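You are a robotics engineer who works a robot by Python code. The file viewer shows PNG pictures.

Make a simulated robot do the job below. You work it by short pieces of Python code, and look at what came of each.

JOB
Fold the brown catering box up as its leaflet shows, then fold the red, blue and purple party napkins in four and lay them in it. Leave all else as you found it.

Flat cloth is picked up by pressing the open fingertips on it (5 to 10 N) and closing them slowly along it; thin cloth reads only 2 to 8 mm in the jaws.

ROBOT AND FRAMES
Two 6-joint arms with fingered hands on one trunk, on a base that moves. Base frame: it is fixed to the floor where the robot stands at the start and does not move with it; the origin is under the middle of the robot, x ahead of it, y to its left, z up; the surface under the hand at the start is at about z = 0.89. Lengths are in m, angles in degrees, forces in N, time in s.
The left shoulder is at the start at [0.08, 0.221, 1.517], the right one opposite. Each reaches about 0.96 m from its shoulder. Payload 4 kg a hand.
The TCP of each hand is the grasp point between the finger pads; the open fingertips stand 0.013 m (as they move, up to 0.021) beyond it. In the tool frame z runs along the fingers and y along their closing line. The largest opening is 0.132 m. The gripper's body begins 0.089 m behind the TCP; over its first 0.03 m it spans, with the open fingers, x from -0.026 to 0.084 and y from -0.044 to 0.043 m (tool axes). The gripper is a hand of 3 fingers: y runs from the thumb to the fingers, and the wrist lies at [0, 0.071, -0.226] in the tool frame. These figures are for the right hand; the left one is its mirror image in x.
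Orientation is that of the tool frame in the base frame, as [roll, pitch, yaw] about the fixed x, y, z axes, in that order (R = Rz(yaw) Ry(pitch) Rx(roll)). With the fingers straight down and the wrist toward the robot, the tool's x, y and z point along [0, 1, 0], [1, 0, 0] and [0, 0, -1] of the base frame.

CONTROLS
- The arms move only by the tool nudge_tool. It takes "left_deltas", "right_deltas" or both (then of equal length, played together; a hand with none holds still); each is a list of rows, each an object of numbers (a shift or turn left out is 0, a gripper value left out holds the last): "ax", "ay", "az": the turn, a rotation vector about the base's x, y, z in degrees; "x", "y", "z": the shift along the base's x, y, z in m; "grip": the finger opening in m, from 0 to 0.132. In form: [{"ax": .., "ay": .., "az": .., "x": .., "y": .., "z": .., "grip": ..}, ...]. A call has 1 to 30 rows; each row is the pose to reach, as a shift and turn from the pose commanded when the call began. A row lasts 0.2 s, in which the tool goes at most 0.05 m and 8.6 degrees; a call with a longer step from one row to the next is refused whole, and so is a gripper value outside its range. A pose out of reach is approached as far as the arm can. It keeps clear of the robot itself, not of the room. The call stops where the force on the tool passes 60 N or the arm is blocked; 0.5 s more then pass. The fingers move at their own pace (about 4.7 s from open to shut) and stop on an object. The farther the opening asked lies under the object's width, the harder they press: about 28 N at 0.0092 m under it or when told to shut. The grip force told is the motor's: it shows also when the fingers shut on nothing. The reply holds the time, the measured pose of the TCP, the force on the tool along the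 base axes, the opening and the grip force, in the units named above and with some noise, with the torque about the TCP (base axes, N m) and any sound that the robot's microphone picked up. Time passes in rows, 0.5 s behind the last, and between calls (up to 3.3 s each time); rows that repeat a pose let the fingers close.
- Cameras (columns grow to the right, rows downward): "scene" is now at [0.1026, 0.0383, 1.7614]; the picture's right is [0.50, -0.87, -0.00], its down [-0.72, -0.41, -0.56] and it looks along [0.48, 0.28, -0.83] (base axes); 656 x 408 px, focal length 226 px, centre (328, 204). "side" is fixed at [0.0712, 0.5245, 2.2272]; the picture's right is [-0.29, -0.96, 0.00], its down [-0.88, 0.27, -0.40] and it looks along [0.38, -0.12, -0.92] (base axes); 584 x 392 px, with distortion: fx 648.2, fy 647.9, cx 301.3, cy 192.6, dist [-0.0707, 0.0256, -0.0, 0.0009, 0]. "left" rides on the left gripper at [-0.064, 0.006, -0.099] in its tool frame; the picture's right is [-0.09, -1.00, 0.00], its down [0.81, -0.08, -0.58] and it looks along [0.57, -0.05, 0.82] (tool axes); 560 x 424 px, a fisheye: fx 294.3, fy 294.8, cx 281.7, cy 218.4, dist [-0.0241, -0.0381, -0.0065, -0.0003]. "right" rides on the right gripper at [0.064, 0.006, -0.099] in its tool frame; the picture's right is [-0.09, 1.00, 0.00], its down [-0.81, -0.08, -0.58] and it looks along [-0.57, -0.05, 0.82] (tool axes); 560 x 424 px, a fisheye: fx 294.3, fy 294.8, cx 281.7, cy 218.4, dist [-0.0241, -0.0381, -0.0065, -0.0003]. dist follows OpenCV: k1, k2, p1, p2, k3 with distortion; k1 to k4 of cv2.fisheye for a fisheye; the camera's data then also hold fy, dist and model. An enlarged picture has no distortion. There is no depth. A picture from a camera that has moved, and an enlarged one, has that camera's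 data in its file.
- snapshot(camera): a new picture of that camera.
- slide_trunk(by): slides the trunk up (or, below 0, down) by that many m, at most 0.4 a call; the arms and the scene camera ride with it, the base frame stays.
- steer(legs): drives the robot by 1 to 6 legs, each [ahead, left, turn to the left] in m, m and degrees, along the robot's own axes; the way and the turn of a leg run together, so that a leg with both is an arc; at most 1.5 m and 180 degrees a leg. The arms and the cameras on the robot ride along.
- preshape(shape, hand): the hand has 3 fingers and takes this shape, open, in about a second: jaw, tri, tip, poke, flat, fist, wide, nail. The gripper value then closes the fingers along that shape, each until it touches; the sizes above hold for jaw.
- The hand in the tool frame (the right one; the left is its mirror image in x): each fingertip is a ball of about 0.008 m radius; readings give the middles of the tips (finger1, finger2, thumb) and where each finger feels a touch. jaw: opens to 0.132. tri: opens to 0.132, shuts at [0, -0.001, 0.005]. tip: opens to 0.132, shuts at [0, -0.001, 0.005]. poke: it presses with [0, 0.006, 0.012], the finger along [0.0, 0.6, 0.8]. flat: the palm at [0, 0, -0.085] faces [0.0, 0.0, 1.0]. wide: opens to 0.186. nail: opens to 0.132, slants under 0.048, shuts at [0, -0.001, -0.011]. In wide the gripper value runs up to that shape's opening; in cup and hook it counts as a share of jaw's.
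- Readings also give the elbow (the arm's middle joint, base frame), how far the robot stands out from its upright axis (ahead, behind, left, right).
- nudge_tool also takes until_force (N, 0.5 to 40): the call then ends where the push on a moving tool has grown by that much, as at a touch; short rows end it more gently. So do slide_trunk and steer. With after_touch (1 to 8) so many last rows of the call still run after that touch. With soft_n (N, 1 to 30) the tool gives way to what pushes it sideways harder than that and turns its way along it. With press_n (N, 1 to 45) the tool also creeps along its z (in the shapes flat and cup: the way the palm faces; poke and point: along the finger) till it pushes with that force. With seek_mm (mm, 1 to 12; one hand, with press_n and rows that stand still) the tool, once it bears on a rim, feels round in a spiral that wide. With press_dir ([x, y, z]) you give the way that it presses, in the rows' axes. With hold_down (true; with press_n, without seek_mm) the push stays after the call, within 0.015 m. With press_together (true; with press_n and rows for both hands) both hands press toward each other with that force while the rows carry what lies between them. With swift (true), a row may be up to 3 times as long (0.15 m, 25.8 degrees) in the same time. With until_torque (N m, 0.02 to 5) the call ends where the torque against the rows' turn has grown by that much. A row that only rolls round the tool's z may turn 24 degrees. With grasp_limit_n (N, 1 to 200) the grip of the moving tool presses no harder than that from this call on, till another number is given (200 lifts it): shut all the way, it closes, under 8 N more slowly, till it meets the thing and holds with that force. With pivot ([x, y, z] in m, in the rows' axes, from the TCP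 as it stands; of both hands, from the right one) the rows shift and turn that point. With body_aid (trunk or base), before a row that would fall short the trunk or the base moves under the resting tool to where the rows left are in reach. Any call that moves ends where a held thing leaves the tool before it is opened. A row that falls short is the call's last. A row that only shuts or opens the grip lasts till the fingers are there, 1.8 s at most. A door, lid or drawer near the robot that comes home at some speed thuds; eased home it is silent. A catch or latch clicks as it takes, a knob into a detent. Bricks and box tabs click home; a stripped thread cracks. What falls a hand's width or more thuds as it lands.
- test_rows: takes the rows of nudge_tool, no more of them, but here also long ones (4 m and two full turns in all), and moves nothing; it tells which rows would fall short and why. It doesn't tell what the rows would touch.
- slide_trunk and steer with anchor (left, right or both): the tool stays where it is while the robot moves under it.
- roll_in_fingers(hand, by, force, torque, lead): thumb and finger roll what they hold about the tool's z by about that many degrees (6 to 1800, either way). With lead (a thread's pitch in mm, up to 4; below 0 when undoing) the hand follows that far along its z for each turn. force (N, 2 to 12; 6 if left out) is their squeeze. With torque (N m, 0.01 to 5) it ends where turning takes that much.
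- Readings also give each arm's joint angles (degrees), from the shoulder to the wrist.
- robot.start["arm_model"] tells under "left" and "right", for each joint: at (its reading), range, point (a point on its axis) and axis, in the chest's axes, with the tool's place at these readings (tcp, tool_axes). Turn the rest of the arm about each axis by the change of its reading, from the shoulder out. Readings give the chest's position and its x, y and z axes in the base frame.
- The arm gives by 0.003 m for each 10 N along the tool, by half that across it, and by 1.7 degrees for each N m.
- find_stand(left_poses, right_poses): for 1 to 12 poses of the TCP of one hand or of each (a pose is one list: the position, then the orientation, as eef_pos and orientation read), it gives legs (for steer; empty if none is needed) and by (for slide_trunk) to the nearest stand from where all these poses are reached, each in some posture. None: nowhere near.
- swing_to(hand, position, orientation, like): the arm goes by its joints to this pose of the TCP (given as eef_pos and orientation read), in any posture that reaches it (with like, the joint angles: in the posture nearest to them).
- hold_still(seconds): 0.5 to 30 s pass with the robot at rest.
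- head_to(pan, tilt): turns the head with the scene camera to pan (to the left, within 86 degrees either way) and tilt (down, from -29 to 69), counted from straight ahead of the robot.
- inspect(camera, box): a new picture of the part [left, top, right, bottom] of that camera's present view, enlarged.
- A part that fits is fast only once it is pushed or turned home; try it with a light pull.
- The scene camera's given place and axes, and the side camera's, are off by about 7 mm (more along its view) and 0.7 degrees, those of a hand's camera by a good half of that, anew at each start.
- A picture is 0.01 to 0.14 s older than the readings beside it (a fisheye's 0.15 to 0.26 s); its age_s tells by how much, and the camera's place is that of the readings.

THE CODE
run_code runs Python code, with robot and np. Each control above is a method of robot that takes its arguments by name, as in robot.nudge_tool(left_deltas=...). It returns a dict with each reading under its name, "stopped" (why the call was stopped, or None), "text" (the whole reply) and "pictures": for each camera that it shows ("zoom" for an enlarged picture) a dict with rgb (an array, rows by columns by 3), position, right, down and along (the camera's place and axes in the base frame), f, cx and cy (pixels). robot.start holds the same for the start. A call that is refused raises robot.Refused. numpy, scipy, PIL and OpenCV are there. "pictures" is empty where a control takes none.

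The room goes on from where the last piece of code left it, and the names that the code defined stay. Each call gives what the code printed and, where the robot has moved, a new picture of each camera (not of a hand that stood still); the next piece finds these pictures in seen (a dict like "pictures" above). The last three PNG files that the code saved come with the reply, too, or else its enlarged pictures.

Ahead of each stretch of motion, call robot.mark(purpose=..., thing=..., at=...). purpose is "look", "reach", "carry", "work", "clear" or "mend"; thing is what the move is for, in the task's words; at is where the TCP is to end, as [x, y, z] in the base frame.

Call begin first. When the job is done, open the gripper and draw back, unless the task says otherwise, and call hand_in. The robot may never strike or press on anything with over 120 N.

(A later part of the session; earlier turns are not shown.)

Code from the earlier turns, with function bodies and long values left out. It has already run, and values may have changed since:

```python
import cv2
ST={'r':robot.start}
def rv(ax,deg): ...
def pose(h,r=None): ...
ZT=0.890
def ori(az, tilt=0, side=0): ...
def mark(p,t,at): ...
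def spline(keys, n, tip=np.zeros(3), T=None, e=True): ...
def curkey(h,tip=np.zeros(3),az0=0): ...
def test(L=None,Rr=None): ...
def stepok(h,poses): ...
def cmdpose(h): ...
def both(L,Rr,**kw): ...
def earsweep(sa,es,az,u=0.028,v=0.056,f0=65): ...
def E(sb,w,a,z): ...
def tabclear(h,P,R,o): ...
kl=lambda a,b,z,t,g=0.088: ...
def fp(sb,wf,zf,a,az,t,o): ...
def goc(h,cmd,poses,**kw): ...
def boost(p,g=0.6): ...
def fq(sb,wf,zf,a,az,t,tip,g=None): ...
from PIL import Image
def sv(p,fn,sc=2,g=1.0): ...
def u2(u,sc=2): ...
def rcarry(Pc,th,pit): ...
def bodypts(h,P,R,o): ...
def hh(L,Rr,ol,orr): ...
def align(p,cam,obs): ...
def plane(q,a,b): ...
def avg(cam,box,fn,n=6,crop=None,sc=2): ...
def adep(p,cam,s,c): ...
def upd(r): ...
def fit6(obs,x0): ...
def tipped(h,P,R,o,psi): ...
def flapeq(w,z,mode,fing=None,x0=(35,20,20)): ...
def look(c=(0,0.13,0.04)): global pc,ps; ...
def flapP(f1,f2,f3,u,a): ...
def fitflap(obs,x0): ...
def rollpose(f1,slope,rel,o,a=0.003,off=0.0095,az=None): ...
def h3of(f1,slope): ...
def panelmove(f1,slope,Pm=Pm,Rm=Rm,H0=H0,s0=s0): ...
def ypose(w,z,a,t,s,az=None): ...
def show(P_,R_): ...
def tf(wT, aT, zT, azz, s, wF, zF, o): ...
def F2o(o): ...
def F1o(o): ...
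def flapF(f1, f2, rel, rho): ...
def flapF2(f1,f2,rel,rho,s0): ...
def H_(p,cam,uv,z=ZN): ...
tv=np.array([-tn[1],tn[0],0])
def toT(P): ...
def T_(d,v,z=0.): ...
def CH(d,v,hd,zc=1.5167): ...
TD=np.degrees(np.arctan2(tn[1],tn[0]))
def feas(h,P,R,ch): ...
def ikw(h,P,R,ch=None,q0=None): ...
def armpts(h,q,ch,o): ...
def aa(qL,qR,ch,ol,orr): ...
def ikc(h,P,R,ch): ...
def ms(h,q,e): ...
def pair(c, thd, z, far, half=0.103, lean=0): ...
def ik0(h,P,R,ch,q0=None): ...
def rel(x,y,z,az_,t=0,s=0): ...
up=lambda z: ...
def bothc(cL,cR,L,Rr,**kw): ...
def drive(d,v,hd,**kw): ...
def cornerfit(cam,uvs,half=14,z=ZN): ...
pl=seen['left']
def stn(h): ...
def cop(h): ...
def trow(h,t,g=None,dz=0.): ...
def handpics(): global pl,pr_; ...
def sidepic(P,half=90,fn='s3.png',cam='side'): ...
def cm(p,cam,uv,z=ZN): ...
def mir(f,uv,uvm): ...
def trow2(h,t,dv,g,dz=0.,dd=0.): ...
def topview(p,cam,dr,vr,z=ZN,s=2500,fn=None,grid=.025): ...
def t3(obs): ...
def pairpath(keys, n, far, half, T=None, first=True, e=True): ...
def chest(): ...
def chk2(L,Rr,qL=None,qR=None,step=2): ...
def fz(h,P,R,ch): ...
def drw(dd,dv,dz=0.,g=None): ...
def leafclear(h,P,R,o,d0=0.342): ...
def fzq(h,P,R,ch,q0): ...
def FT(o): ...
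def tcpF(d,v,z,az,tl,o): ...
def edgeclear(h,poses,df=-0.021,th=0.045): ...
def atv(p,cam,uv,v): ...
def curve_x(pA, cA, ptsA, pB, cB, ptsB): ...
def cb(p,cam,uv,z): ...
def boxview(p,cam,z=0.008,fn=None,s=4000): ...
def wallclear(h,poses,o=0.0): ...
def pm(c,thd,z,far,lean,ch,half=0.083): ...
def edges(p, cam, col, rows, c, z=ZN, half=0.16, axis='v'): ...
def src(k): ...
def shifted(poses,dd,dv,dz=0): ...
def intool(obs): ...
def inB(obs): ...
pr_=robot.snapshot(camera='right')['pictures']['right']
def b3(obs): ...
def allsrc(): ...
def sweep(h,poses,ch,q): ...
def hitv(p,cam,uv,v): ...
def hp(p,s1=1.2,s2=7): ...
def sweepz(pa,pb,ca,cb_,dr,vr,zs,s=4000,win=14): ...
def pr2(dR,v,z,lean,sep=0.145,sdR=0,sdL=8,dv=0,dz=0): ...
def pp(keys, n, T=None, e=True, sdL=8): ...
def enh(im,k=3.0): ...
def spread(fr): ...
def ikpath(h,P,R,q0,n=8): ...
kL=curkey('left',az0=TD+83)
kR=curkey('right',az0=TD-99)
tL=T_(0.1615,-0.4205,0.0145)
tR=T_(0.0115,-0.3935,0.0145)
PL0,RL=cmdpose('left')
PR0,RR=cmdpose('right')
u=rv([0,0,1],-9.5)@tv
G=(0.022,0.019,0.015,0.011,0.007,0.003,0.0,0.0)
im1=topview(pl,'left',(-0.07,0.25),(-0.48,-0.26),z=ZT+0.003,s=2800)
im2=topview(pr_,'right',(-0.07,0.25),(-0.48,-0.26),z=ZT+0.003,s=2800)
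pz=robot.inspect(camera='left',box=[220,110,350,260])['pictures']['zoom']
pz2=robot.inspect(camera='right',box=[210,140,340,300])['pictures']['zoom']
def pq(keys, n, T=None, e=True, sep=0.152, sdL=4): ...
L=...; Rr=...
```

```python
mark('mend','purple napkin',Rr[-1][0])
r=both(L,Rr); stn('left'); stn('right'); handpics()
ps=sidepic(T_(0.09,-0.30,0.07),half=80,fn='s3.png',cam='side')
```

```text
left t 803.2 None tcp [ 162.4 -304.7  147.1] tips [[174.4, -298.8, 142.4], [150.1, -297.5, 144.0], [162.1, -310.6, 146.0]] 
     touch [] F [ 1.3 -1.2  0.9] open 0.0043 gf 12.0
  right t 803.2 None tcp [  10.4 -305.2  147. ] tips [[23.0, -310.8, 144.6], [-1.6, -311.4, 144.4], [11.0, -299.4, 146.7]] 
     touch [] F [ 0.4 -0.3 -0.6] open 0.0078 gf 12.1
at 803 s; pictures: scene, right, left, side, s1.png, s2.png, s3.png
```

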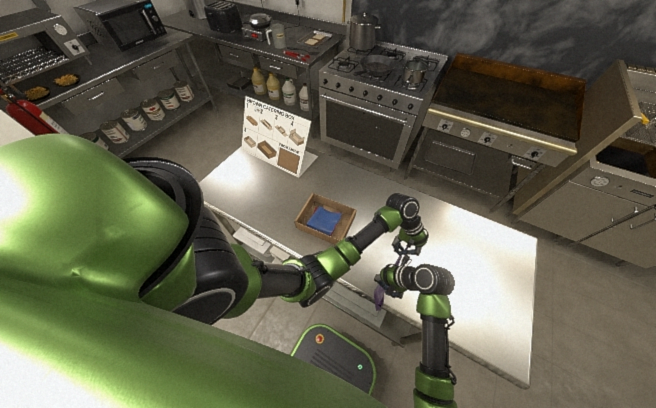

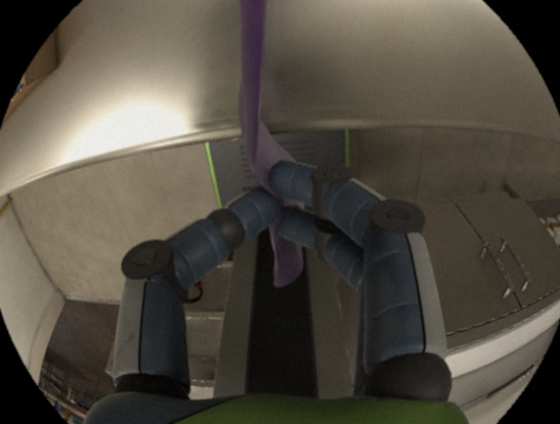

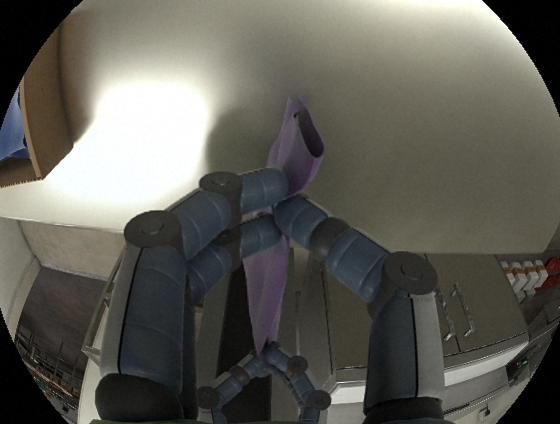

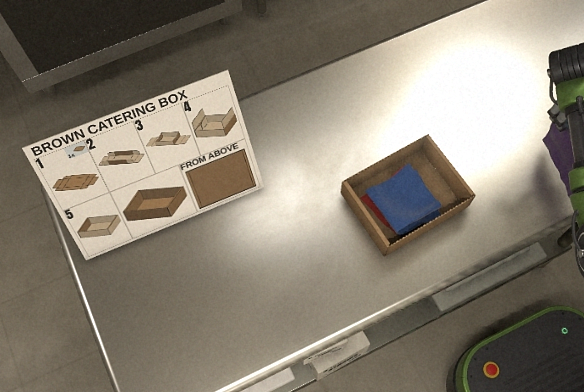

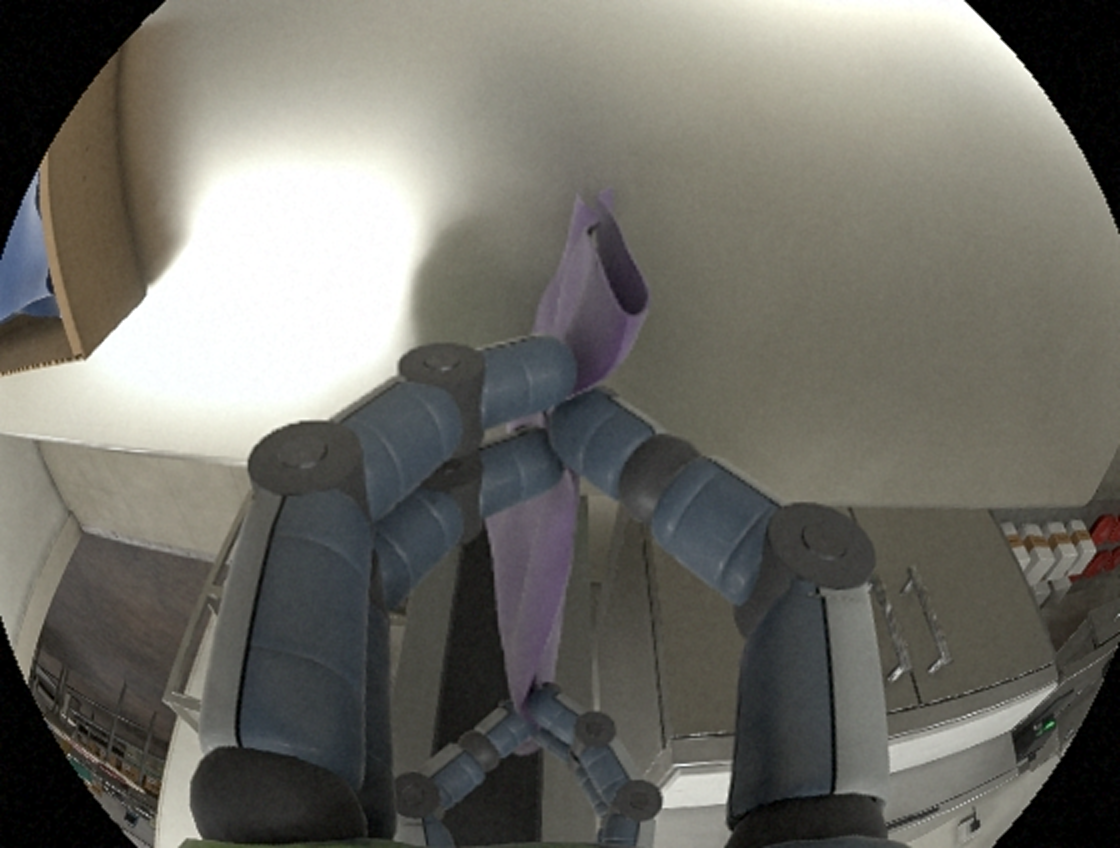

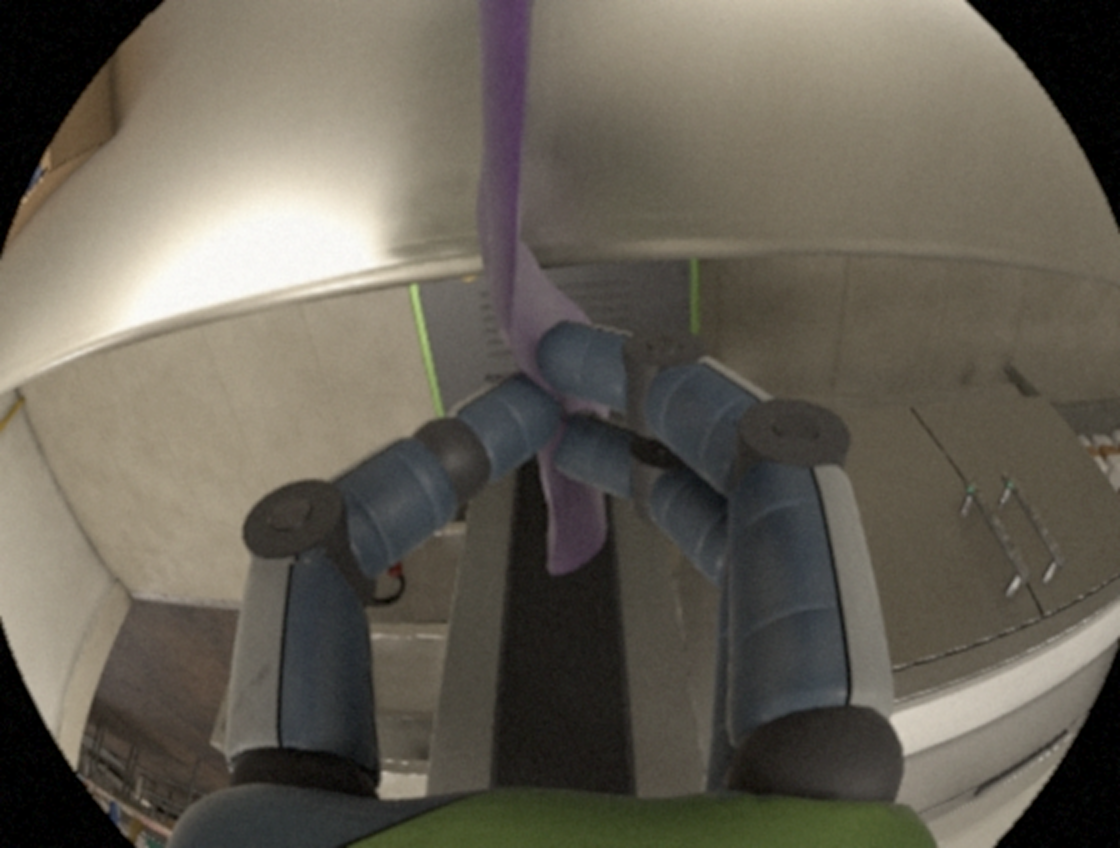

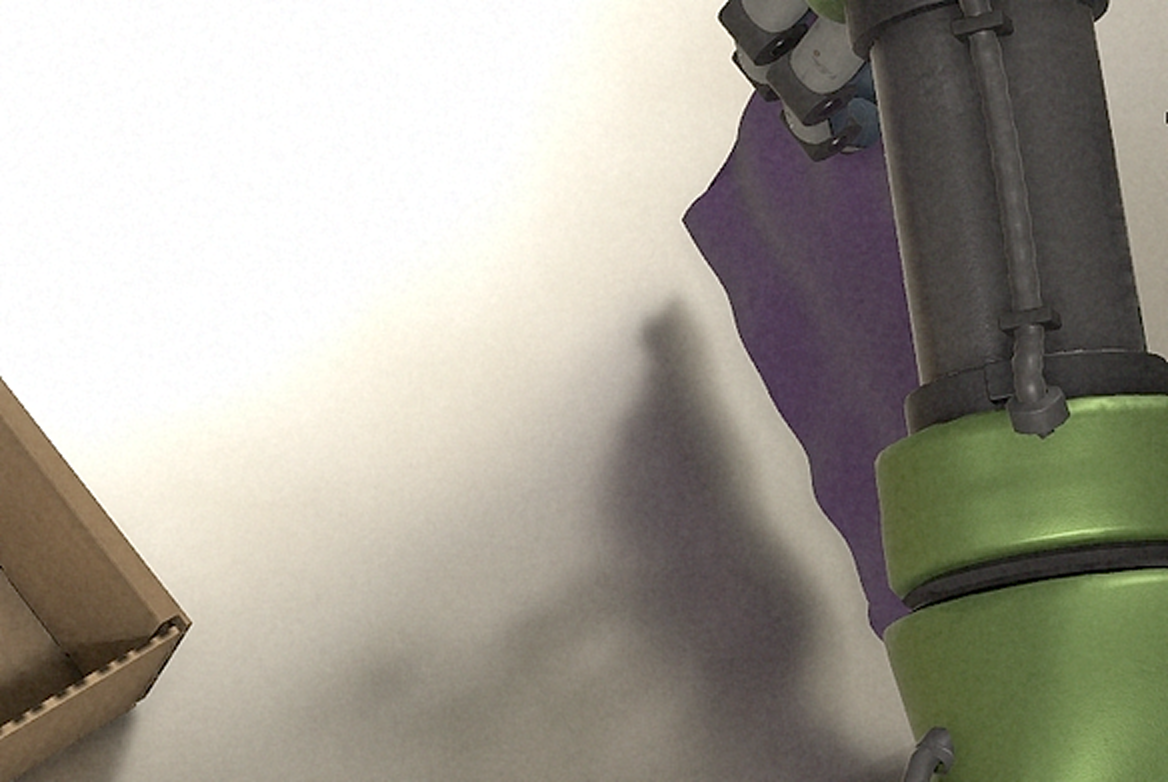

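```python
pz=robot.inspect(camera='left',box=[245,80,345,200])['pictures']['zoom']
Image.fromarray(enh(cv2.resize(boost(pz,0.6),None,fx=2,fy=2,interpolation=cv2.INTER_CUBIC),1.6)).save('s1.png')
pC=sidepic(T_(-0.025,-0.305,0.08),half=24,fn='s2.png',cam='scene')
pz2=robot.inspect(camera='left',box=[210,230,330,390])['pictures']['zoom']
Image.fromarray(enh(cv2.resize(boost(pz2,0.6),None,fx=2,fy=2,interpolation=cv2.INTER_CUBIC),1.6)).save('s3.png')
print(t3([(pl,'left',(579,194)),(ps,'side',(682,219))]))
```

```text
(array([ 180.1, -308.2,   28.3]), [[-1.6, -1.9], [2.4, 0.8]])
at 803 s; pictures: s1.png, s2.png, s3.png
```

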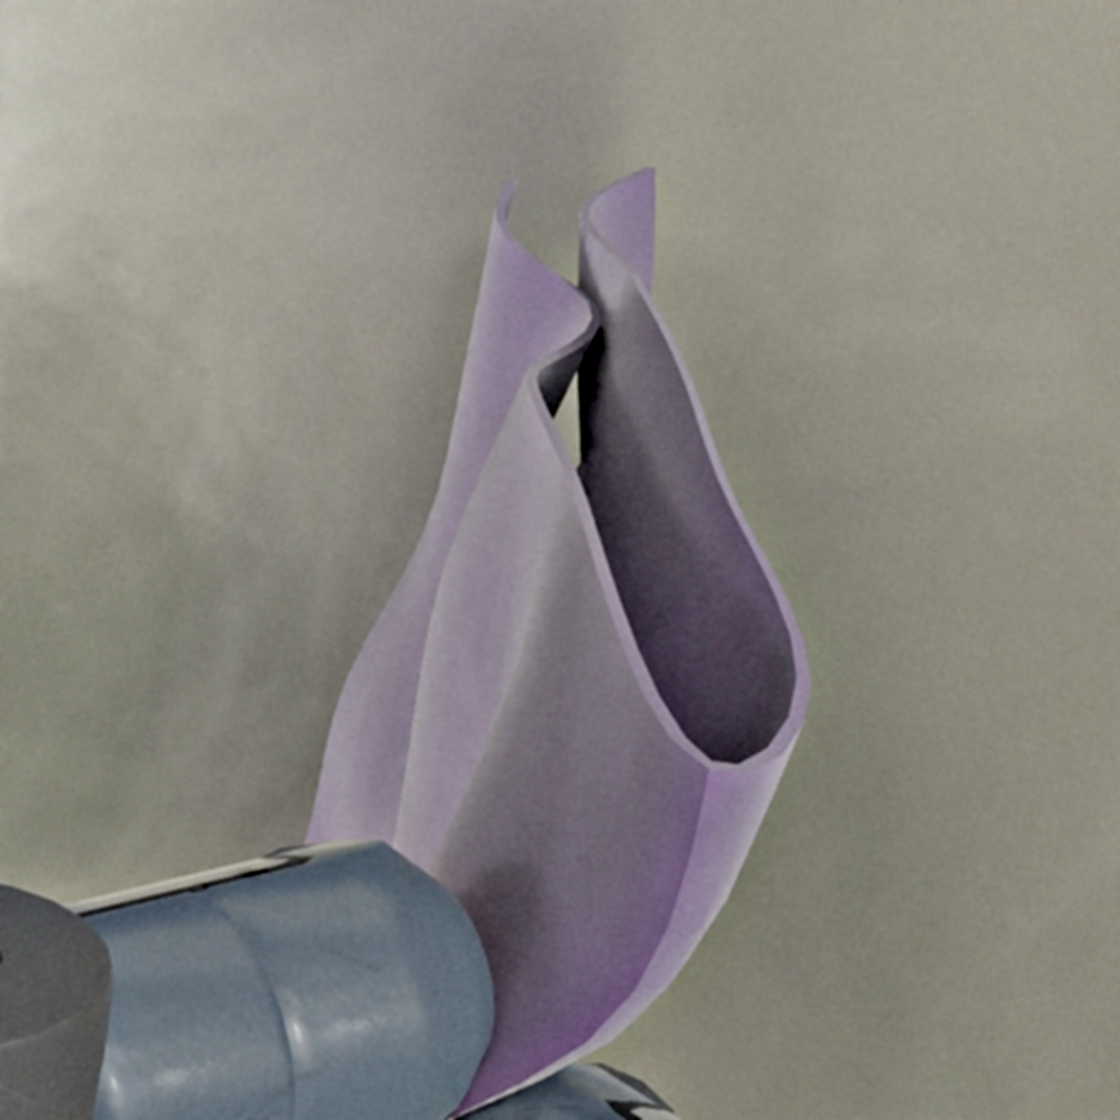

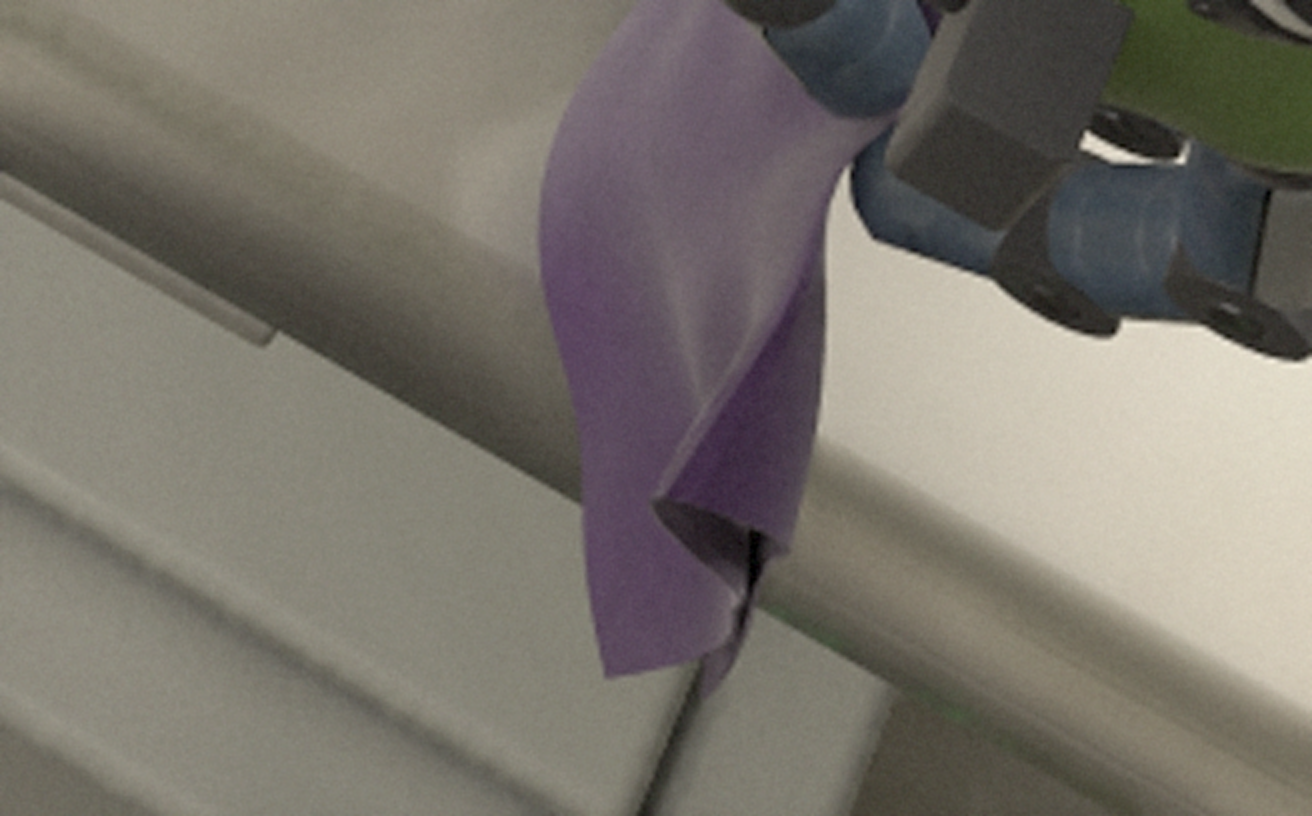

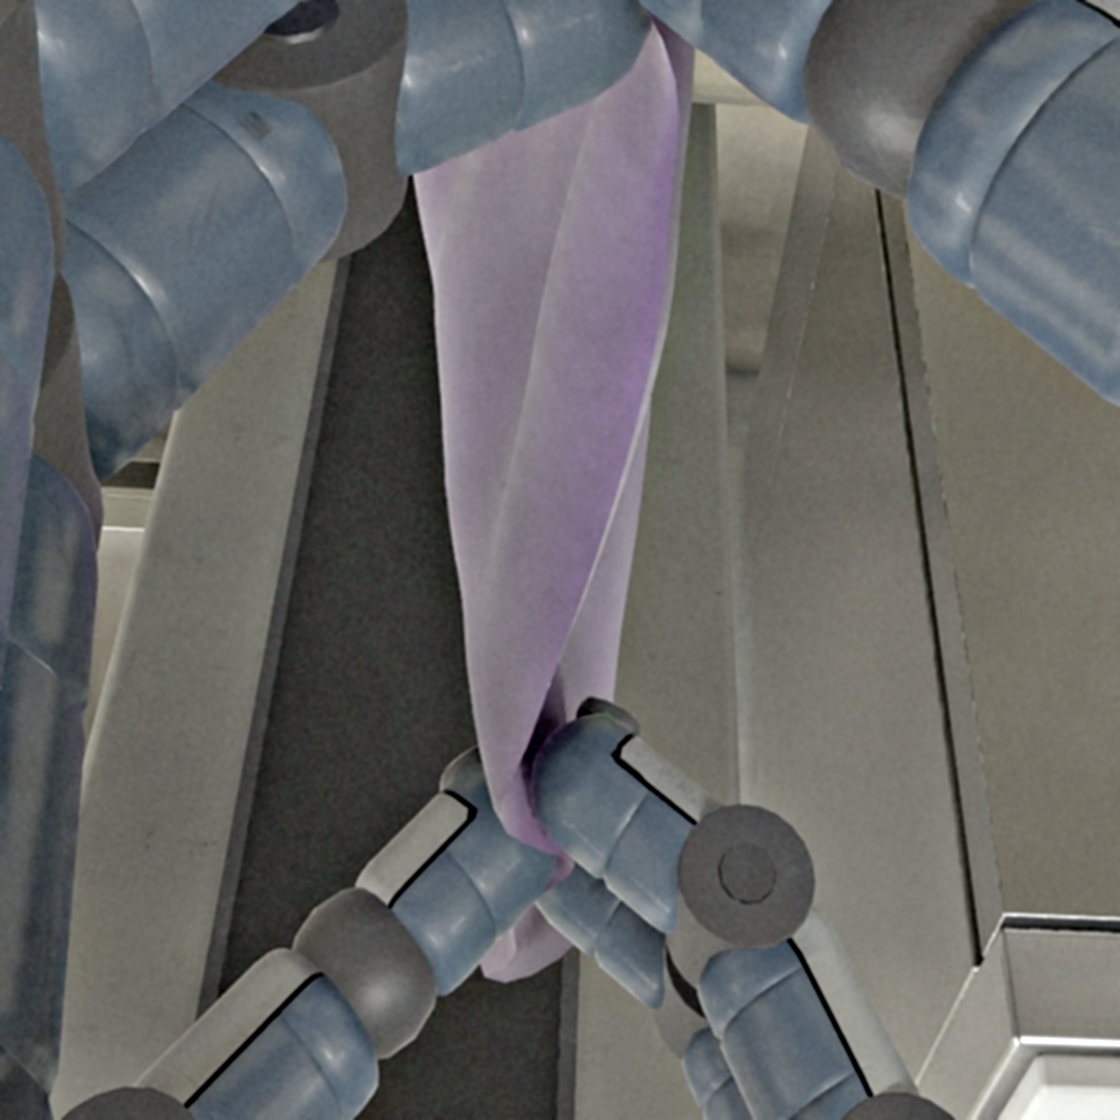

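```python
for uv in ((605,678),(705,695),(655,500)): print([cm(pC,'scene',uv,ZT+z).tolist() for z in (0.02,0.035,0.05,0.14)])
print(t3([(pr_,'right',(555,572)),(pC,'scene',(655,500))]))
qL=np.array(ST['r']['left_joint angles'],float); qR=np.array(ST['r']['right_joint angles'],float); ch=chest()
for ve in (-0.385,-0.37,-0.355):
  for ln in (-15,-22,-28):
    path=[(0.011,ve+0.135,0.14,0),(0.011,ve+0.11,0.118,ln*.2),(0.011,ve+0.07,0.095,ln*.45),(0.011,ve+0.035,0.06,ln*.75),(0.011,ve,0.022,ln),(0.011,ve-0.035,0.05,ln*.8)]
    print(ve,ln)
    for h,q in (('left',qL),('right',qR)): print('   ',h,sweep(h,[pr2(*p,sep=0.152,sdL=4)[h] for p in path],ch,q)[0])
```

```text
[[-43.4, -310.9], [-46.9, -309.6], [-50.4, -308.4], [-71.4, -300.7]]
[[-38.5, -323.5], [-42.1, -322.0], [-45.7, -320.6], [-67.2, -311.7]]
[[-19.1, -307.9], [-23.0, -306.6], [-26.9, -305.4], [-50.3, -298.1]]
(array([ -50.3, -299.8,  139.2]), [[-5.5, -0.4], [10.8, 7.6]])
-0.385 -15
    left [' 23/86', ' 28/81', ' 34/72', ' 42/58', ' 32/34', ' 36/38']
    right [' 31/111', ' 33/110', ' 32/108', ' 30/101', ' 27/92', ' 20/99']
-0.385 -22
    left [' 23/86', ' 27/80', ' 33/71', ' 41/54', ' 10(elbow)/12', ' 27(elbow)/29']
    right [' 31/111', ' 33/110', ' 32/107', ' 28/99', ' 23/88', ' 17/96']
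-0.385 -28
    left [' 23/86', ' 27/80', ' 33/70', ' 41/50', 'NO(elbow)/3', 'NO(elbow)/14']
    right [' 31/111', ' 34/110', ' 31/106', ' 26/97', ' 19/84', ' 14/93']
-0.37 -15
    left [' 22/87', ' 26/82', ' 32/74', ' 40/60', ' 37/39', ' 41/43']
    right [' 32/110', ' 34/109', ' 34/107', ' 32/101', ' 29/92', ' 22/99']
-0.37 -22
    left [' 22/87', ' 26/82', ' 32/73', ' 40/57', ' 26(elbow)/28', ' 34/36']
    right [' 32/110', ' 35/109', ' 34/107', ' 31/99', ' 25/88', ' 19/96']
-0.37 -28
    left [' 22/87', ' 26/81', ' 31/72', ' 39/54', 'NO(elbow)/16', ' 23(elbow)/25']
    right [' 32/110', ' 35/109', ' 33/106', ' 29/97', ' 22/84', ' 17/93']
-0.355 -15
    left [' 21/88', ' 25/83', ' 31/75', ' 39/63', ' 41/43', ' 45/47']
    right [' 33/109', ' 36/108', ' 35/106', ' 34/101', ' 31/92', ' 24/99']
-0.355 -22
    left [' 21/88', ' 25/83', ' 31/74', ' 38/60', ' 32/34', ' 39/41']
    right [' 33/109', ' 36/108', ' 36/106', ' 33/99', ' 28/89', ' 22/96']
-0.355 -28
    left [' 21/88', ' 25/82', ' 30/73', ' 38/56', ' 14(elbow)/16', ' 31/33']
    right [' 33/109', ' 37/108', ' 36/105', ' 31/97', ' 24/85', ' 19/94']
at 803 s; pictures: none, as the robot has not moved
```

```python
keys=[(0.014,-0.262,0.150,0,0,None),(0.017,-0.216,0.142,0,0,None),(0.017,-0.232,0.124,0,-2,None),(0.017,-0.268,0.108,0,-6,None),(0.017,-0.302,0.088,0,-10,None),(0.017,-0.337,0.057,0,-15,None),(0.017,-0.365,0.024,0,-18,None)]
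L,Rr=pq(keys,24,T=[0,3,7.5,10.5,13.5,16.5,20,24],e=False,sep=0.1522)
print([(1000*toT(a[0])).round(0)[1:].tolist() for a in Rr])
ok=test(L,Rr) and stepok('left',L) and stepok('right',Rr); chk2(L,Rr,step=3); print(min(wallclear('left',L)))
if ok:
    mark('work','purple napkin',Rr[-1][0])
    r=both(L,Rr); stn('left'); stn('right'); handpics()
    im1=topview(pl,'left',(-0.07,0.25),(-0.42,-0.20),z=ZT+0.003,s=2800); im2=topview(pr_,'right',(-0.07,0.25),(-0.42,-0.20),z=ZT+0.003,s=2800); Image.fromarray(enh(np.hstack([im1,im2]),1.8)).save('s3.png')
```

```text
[[-290.0, 149.0], [-275.0, 150.0], [-262.0, 150.0], [-249.0, 149.0], [-235.0, 148.0], [-224.0, 146.0], [-217.0, 143.0], [-217.0, 140.0], [-221.0, 134.0], [-228.0, 127.0], [-236.0, 121.0], [-248.0, 116.0], [-262.0, 111.0], [-274.0, 105.0], [-285.0, 99.0], [-297.0, 92.0], [-307.0, 84.0], [-318.0, 75.0], [-328.0, 66.0], [-337.0, 57.0], [-345.0, 49.0], [-352.0, 40.0], [-359.0, 32.0], [-365.0, 24.0]]
left max step [0.016 1.557] 24
right max step [0.016 1.557] 24
left bad [] min margin 20.6 end [-34.  36.  35.  23. -62. 118.]
right bad [] min margin 27.1 end [  2. -11.  91.  58. -86.  80.]
[(42, 'ball', 'cam'), (42, 'ball', 'cam'), (41, 'fore', 'ball'), (42, 'ball', 'cam'), (42, 'ball', 'cam'), (42, 'ball', 'cam'), (42, 'ball', 'cam'), (42, 'ball', 'cam')]
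(135, 'f21.0')
  left t 809.0 None tcp [ 168.7 -365.9   24.2] tips [[180.6, -358.8, 21.6], [156.3, -358.1, 23.4], [168.3, -371.2, 21.3]] 
     touch [] F [ 0.5 -0.1  1.3] open 0.0043 gf 12.1
  right t 809.0 None tcp [  16.1 -365.4   24.6] tips [[28.8, -370.0, 20.6], [4.2, -370.5, 20.2], [16.7, -359.8, 26.1]] 
     touch [] F [ 0.4  0.5 -0.5] open 0.0078 gf 11.9
at 809 s; pictures: scene, right, left, side, s1.png, s2.png, s3.png
```

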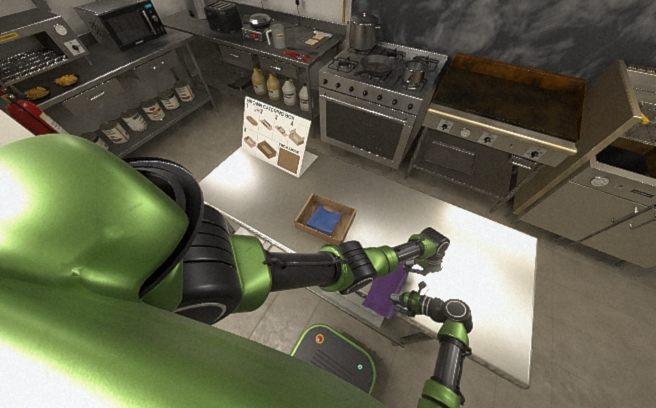

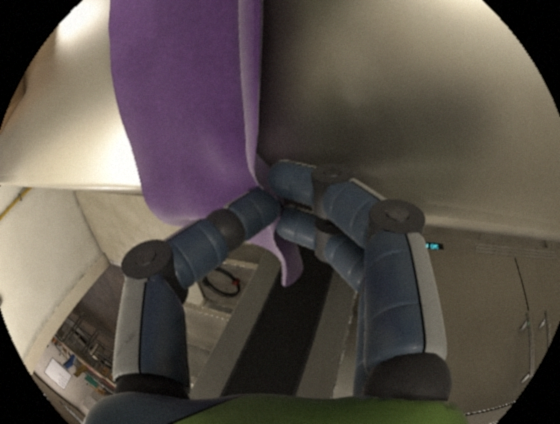

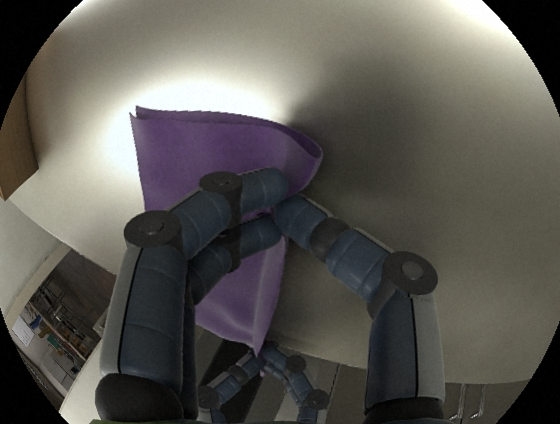

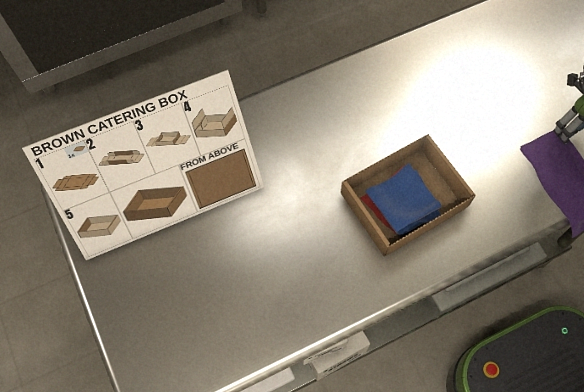

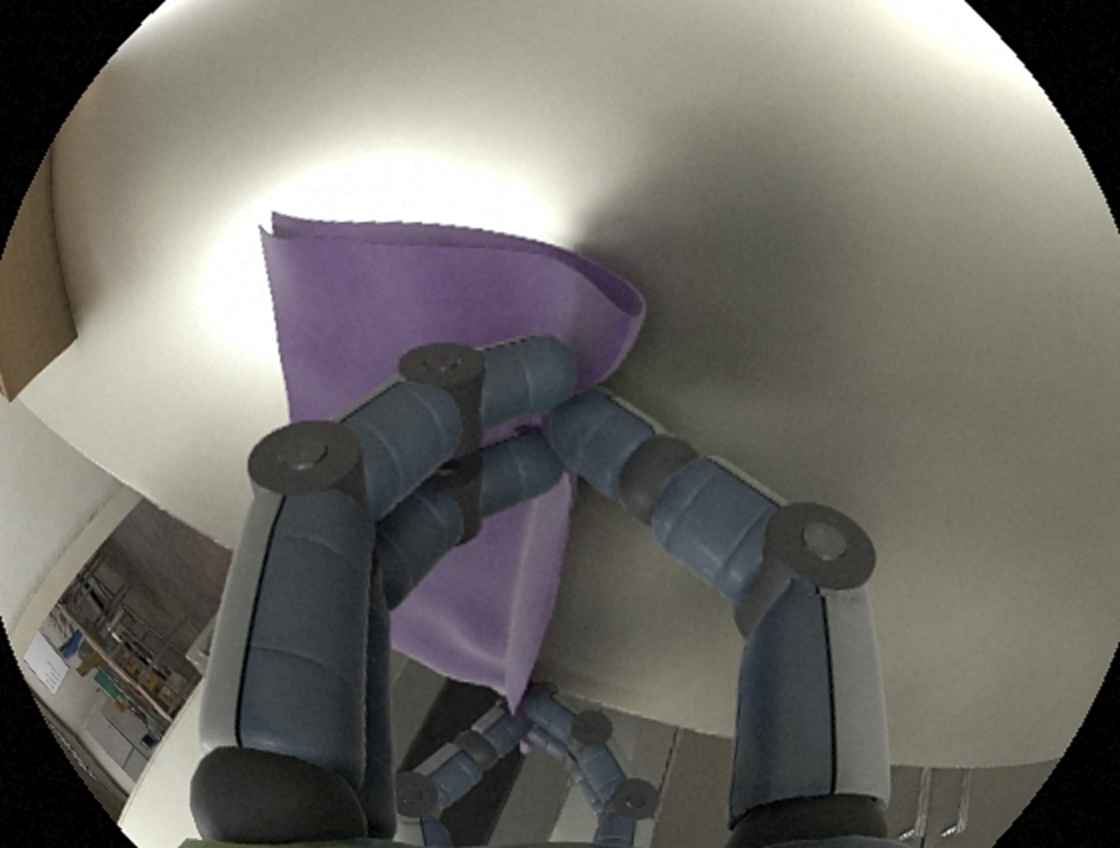

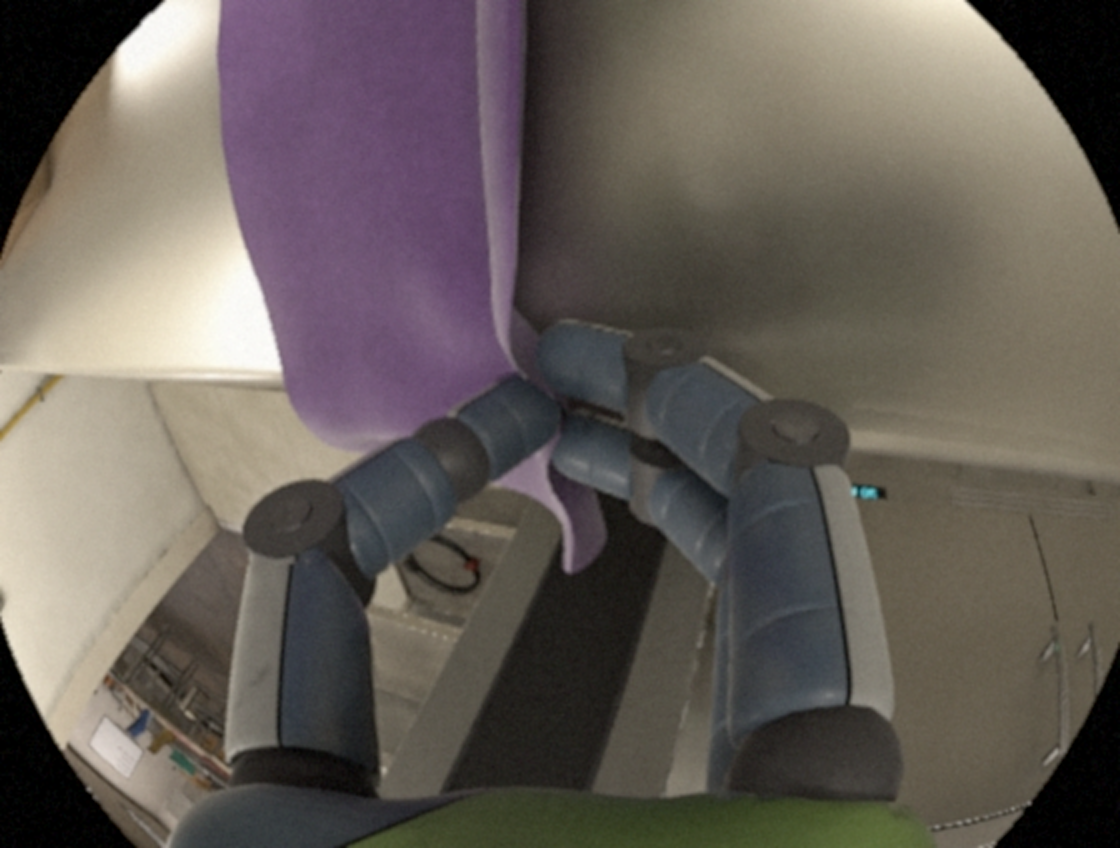

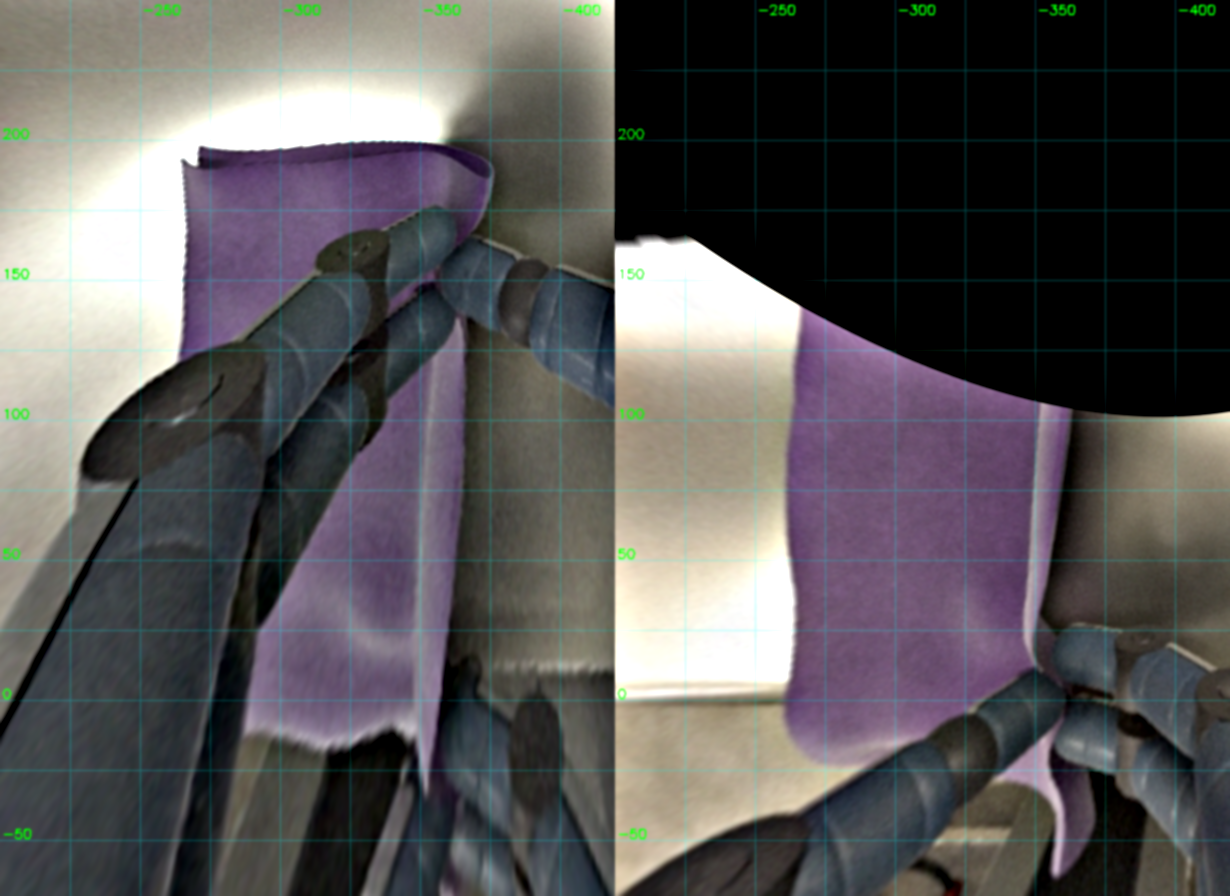

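```python
keys=[(0.0165,-0.373,0.022,0,-17,0.010),(0.0165,-0.381,0.021,0,-15,0.016),(0.0165,-0.389,0.022,0,-13,0.022),(0.0165,-0.397,0.025,0,-11,0.028),(0.017,-0.403,0.034,0,-9,0.033),(0.018,-0.403,0.048,0,-6,0.038),(0.020,-0.396,0.064,0,-3,0.043),(0.022,-0.385,0.080,0,0,0.048)]
L,Rr=pq(keys,8,T=list(range(9)),e=False,sep=0.1522)
for h,PP in (('left',L),('right',Rr)):
    print(h,[float(round(1000*(bodypts(h,P,R,g)[0][:,2]-bodypts(h,P,R,g)[1]-ZT).min(),1)) for P,R,g in PP])
ok=test(L,Rr) and stepok('left',L) and stepok('right',Rr); QL,QR=chk2(L,Rr,step=1); print(QL[:,3].round())
if ok:
    mark('clear','purple napkin',Rr[-1][0])
    r=both(L,Rr); stn('left'); stn('right'); handpics()
    im1=topview(pl,'left',(-0.07,0.25),(-0.42,-0.20),z=ZT+0.003,s=2800); im2=topview(pr_,'right',(-0.07,0.25),(-0.42,-0.20),z=ZT+0.003,s=2800); Image.fromarray(enh(np.hstack([im1,im2]),1.8)).save('s3.png')
    pC=sidepic(T_(0.04,-0.32,0.0),half=42,fn='s2.png',cam='scene')
```

```text
left [6.1, 4.8, 5.7, 8.7, 18.1, 33.1, 50.4, 66.2]
right [5.4, 4.0, 4.9, 7.9, 17.2, 32.2, 49.5, 67.0]
left max step [0.02 3.  ] 8
right max step [0.02 3.  ] 8
left bad [] min margin 30.6 end [-29.  26.  60.  38. -71. 113.]
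right bad [] min margin 25.7 end [ -7. -12. 107.  40. -89.  98.]
[(42, 'ball', 'cam'), (42, 'ball', 'cam'), (42, 'ball', 'cam'), (42, 'ball', 'cam'), (42, 'ball', 'cam'), (42, 'ball', 'cam'), (42, 'ball', 'cam'), (42, 'ball', 'cam')]
[33. 33. 33. 34. 38. 46. 53. 60.]
  left t 811.1 None tcp [ 174.  -384.1   80.1] tips [[186.0, -352.5, 74.9], [161.8, -352.3, 75.7], [174.1, -416.9, 76.5]] 
     touch [] F [ 1.8 -0.6  1.1] open 0.0476 gf 0.0
  right t 811.1 None tcp [  22.8 -385.1   79.8] tips [[35.0, -417.7, 73.7], [11.3, -416.7, 75.3], [22.8, -352.8, 75.3]] 
     touch [] F [-0.1 -0.2 -0.8] open 0.0473 gf 0.0
at 811 s; pictures: scene, right, left, side, s1.png, s3.png, s2.png
```

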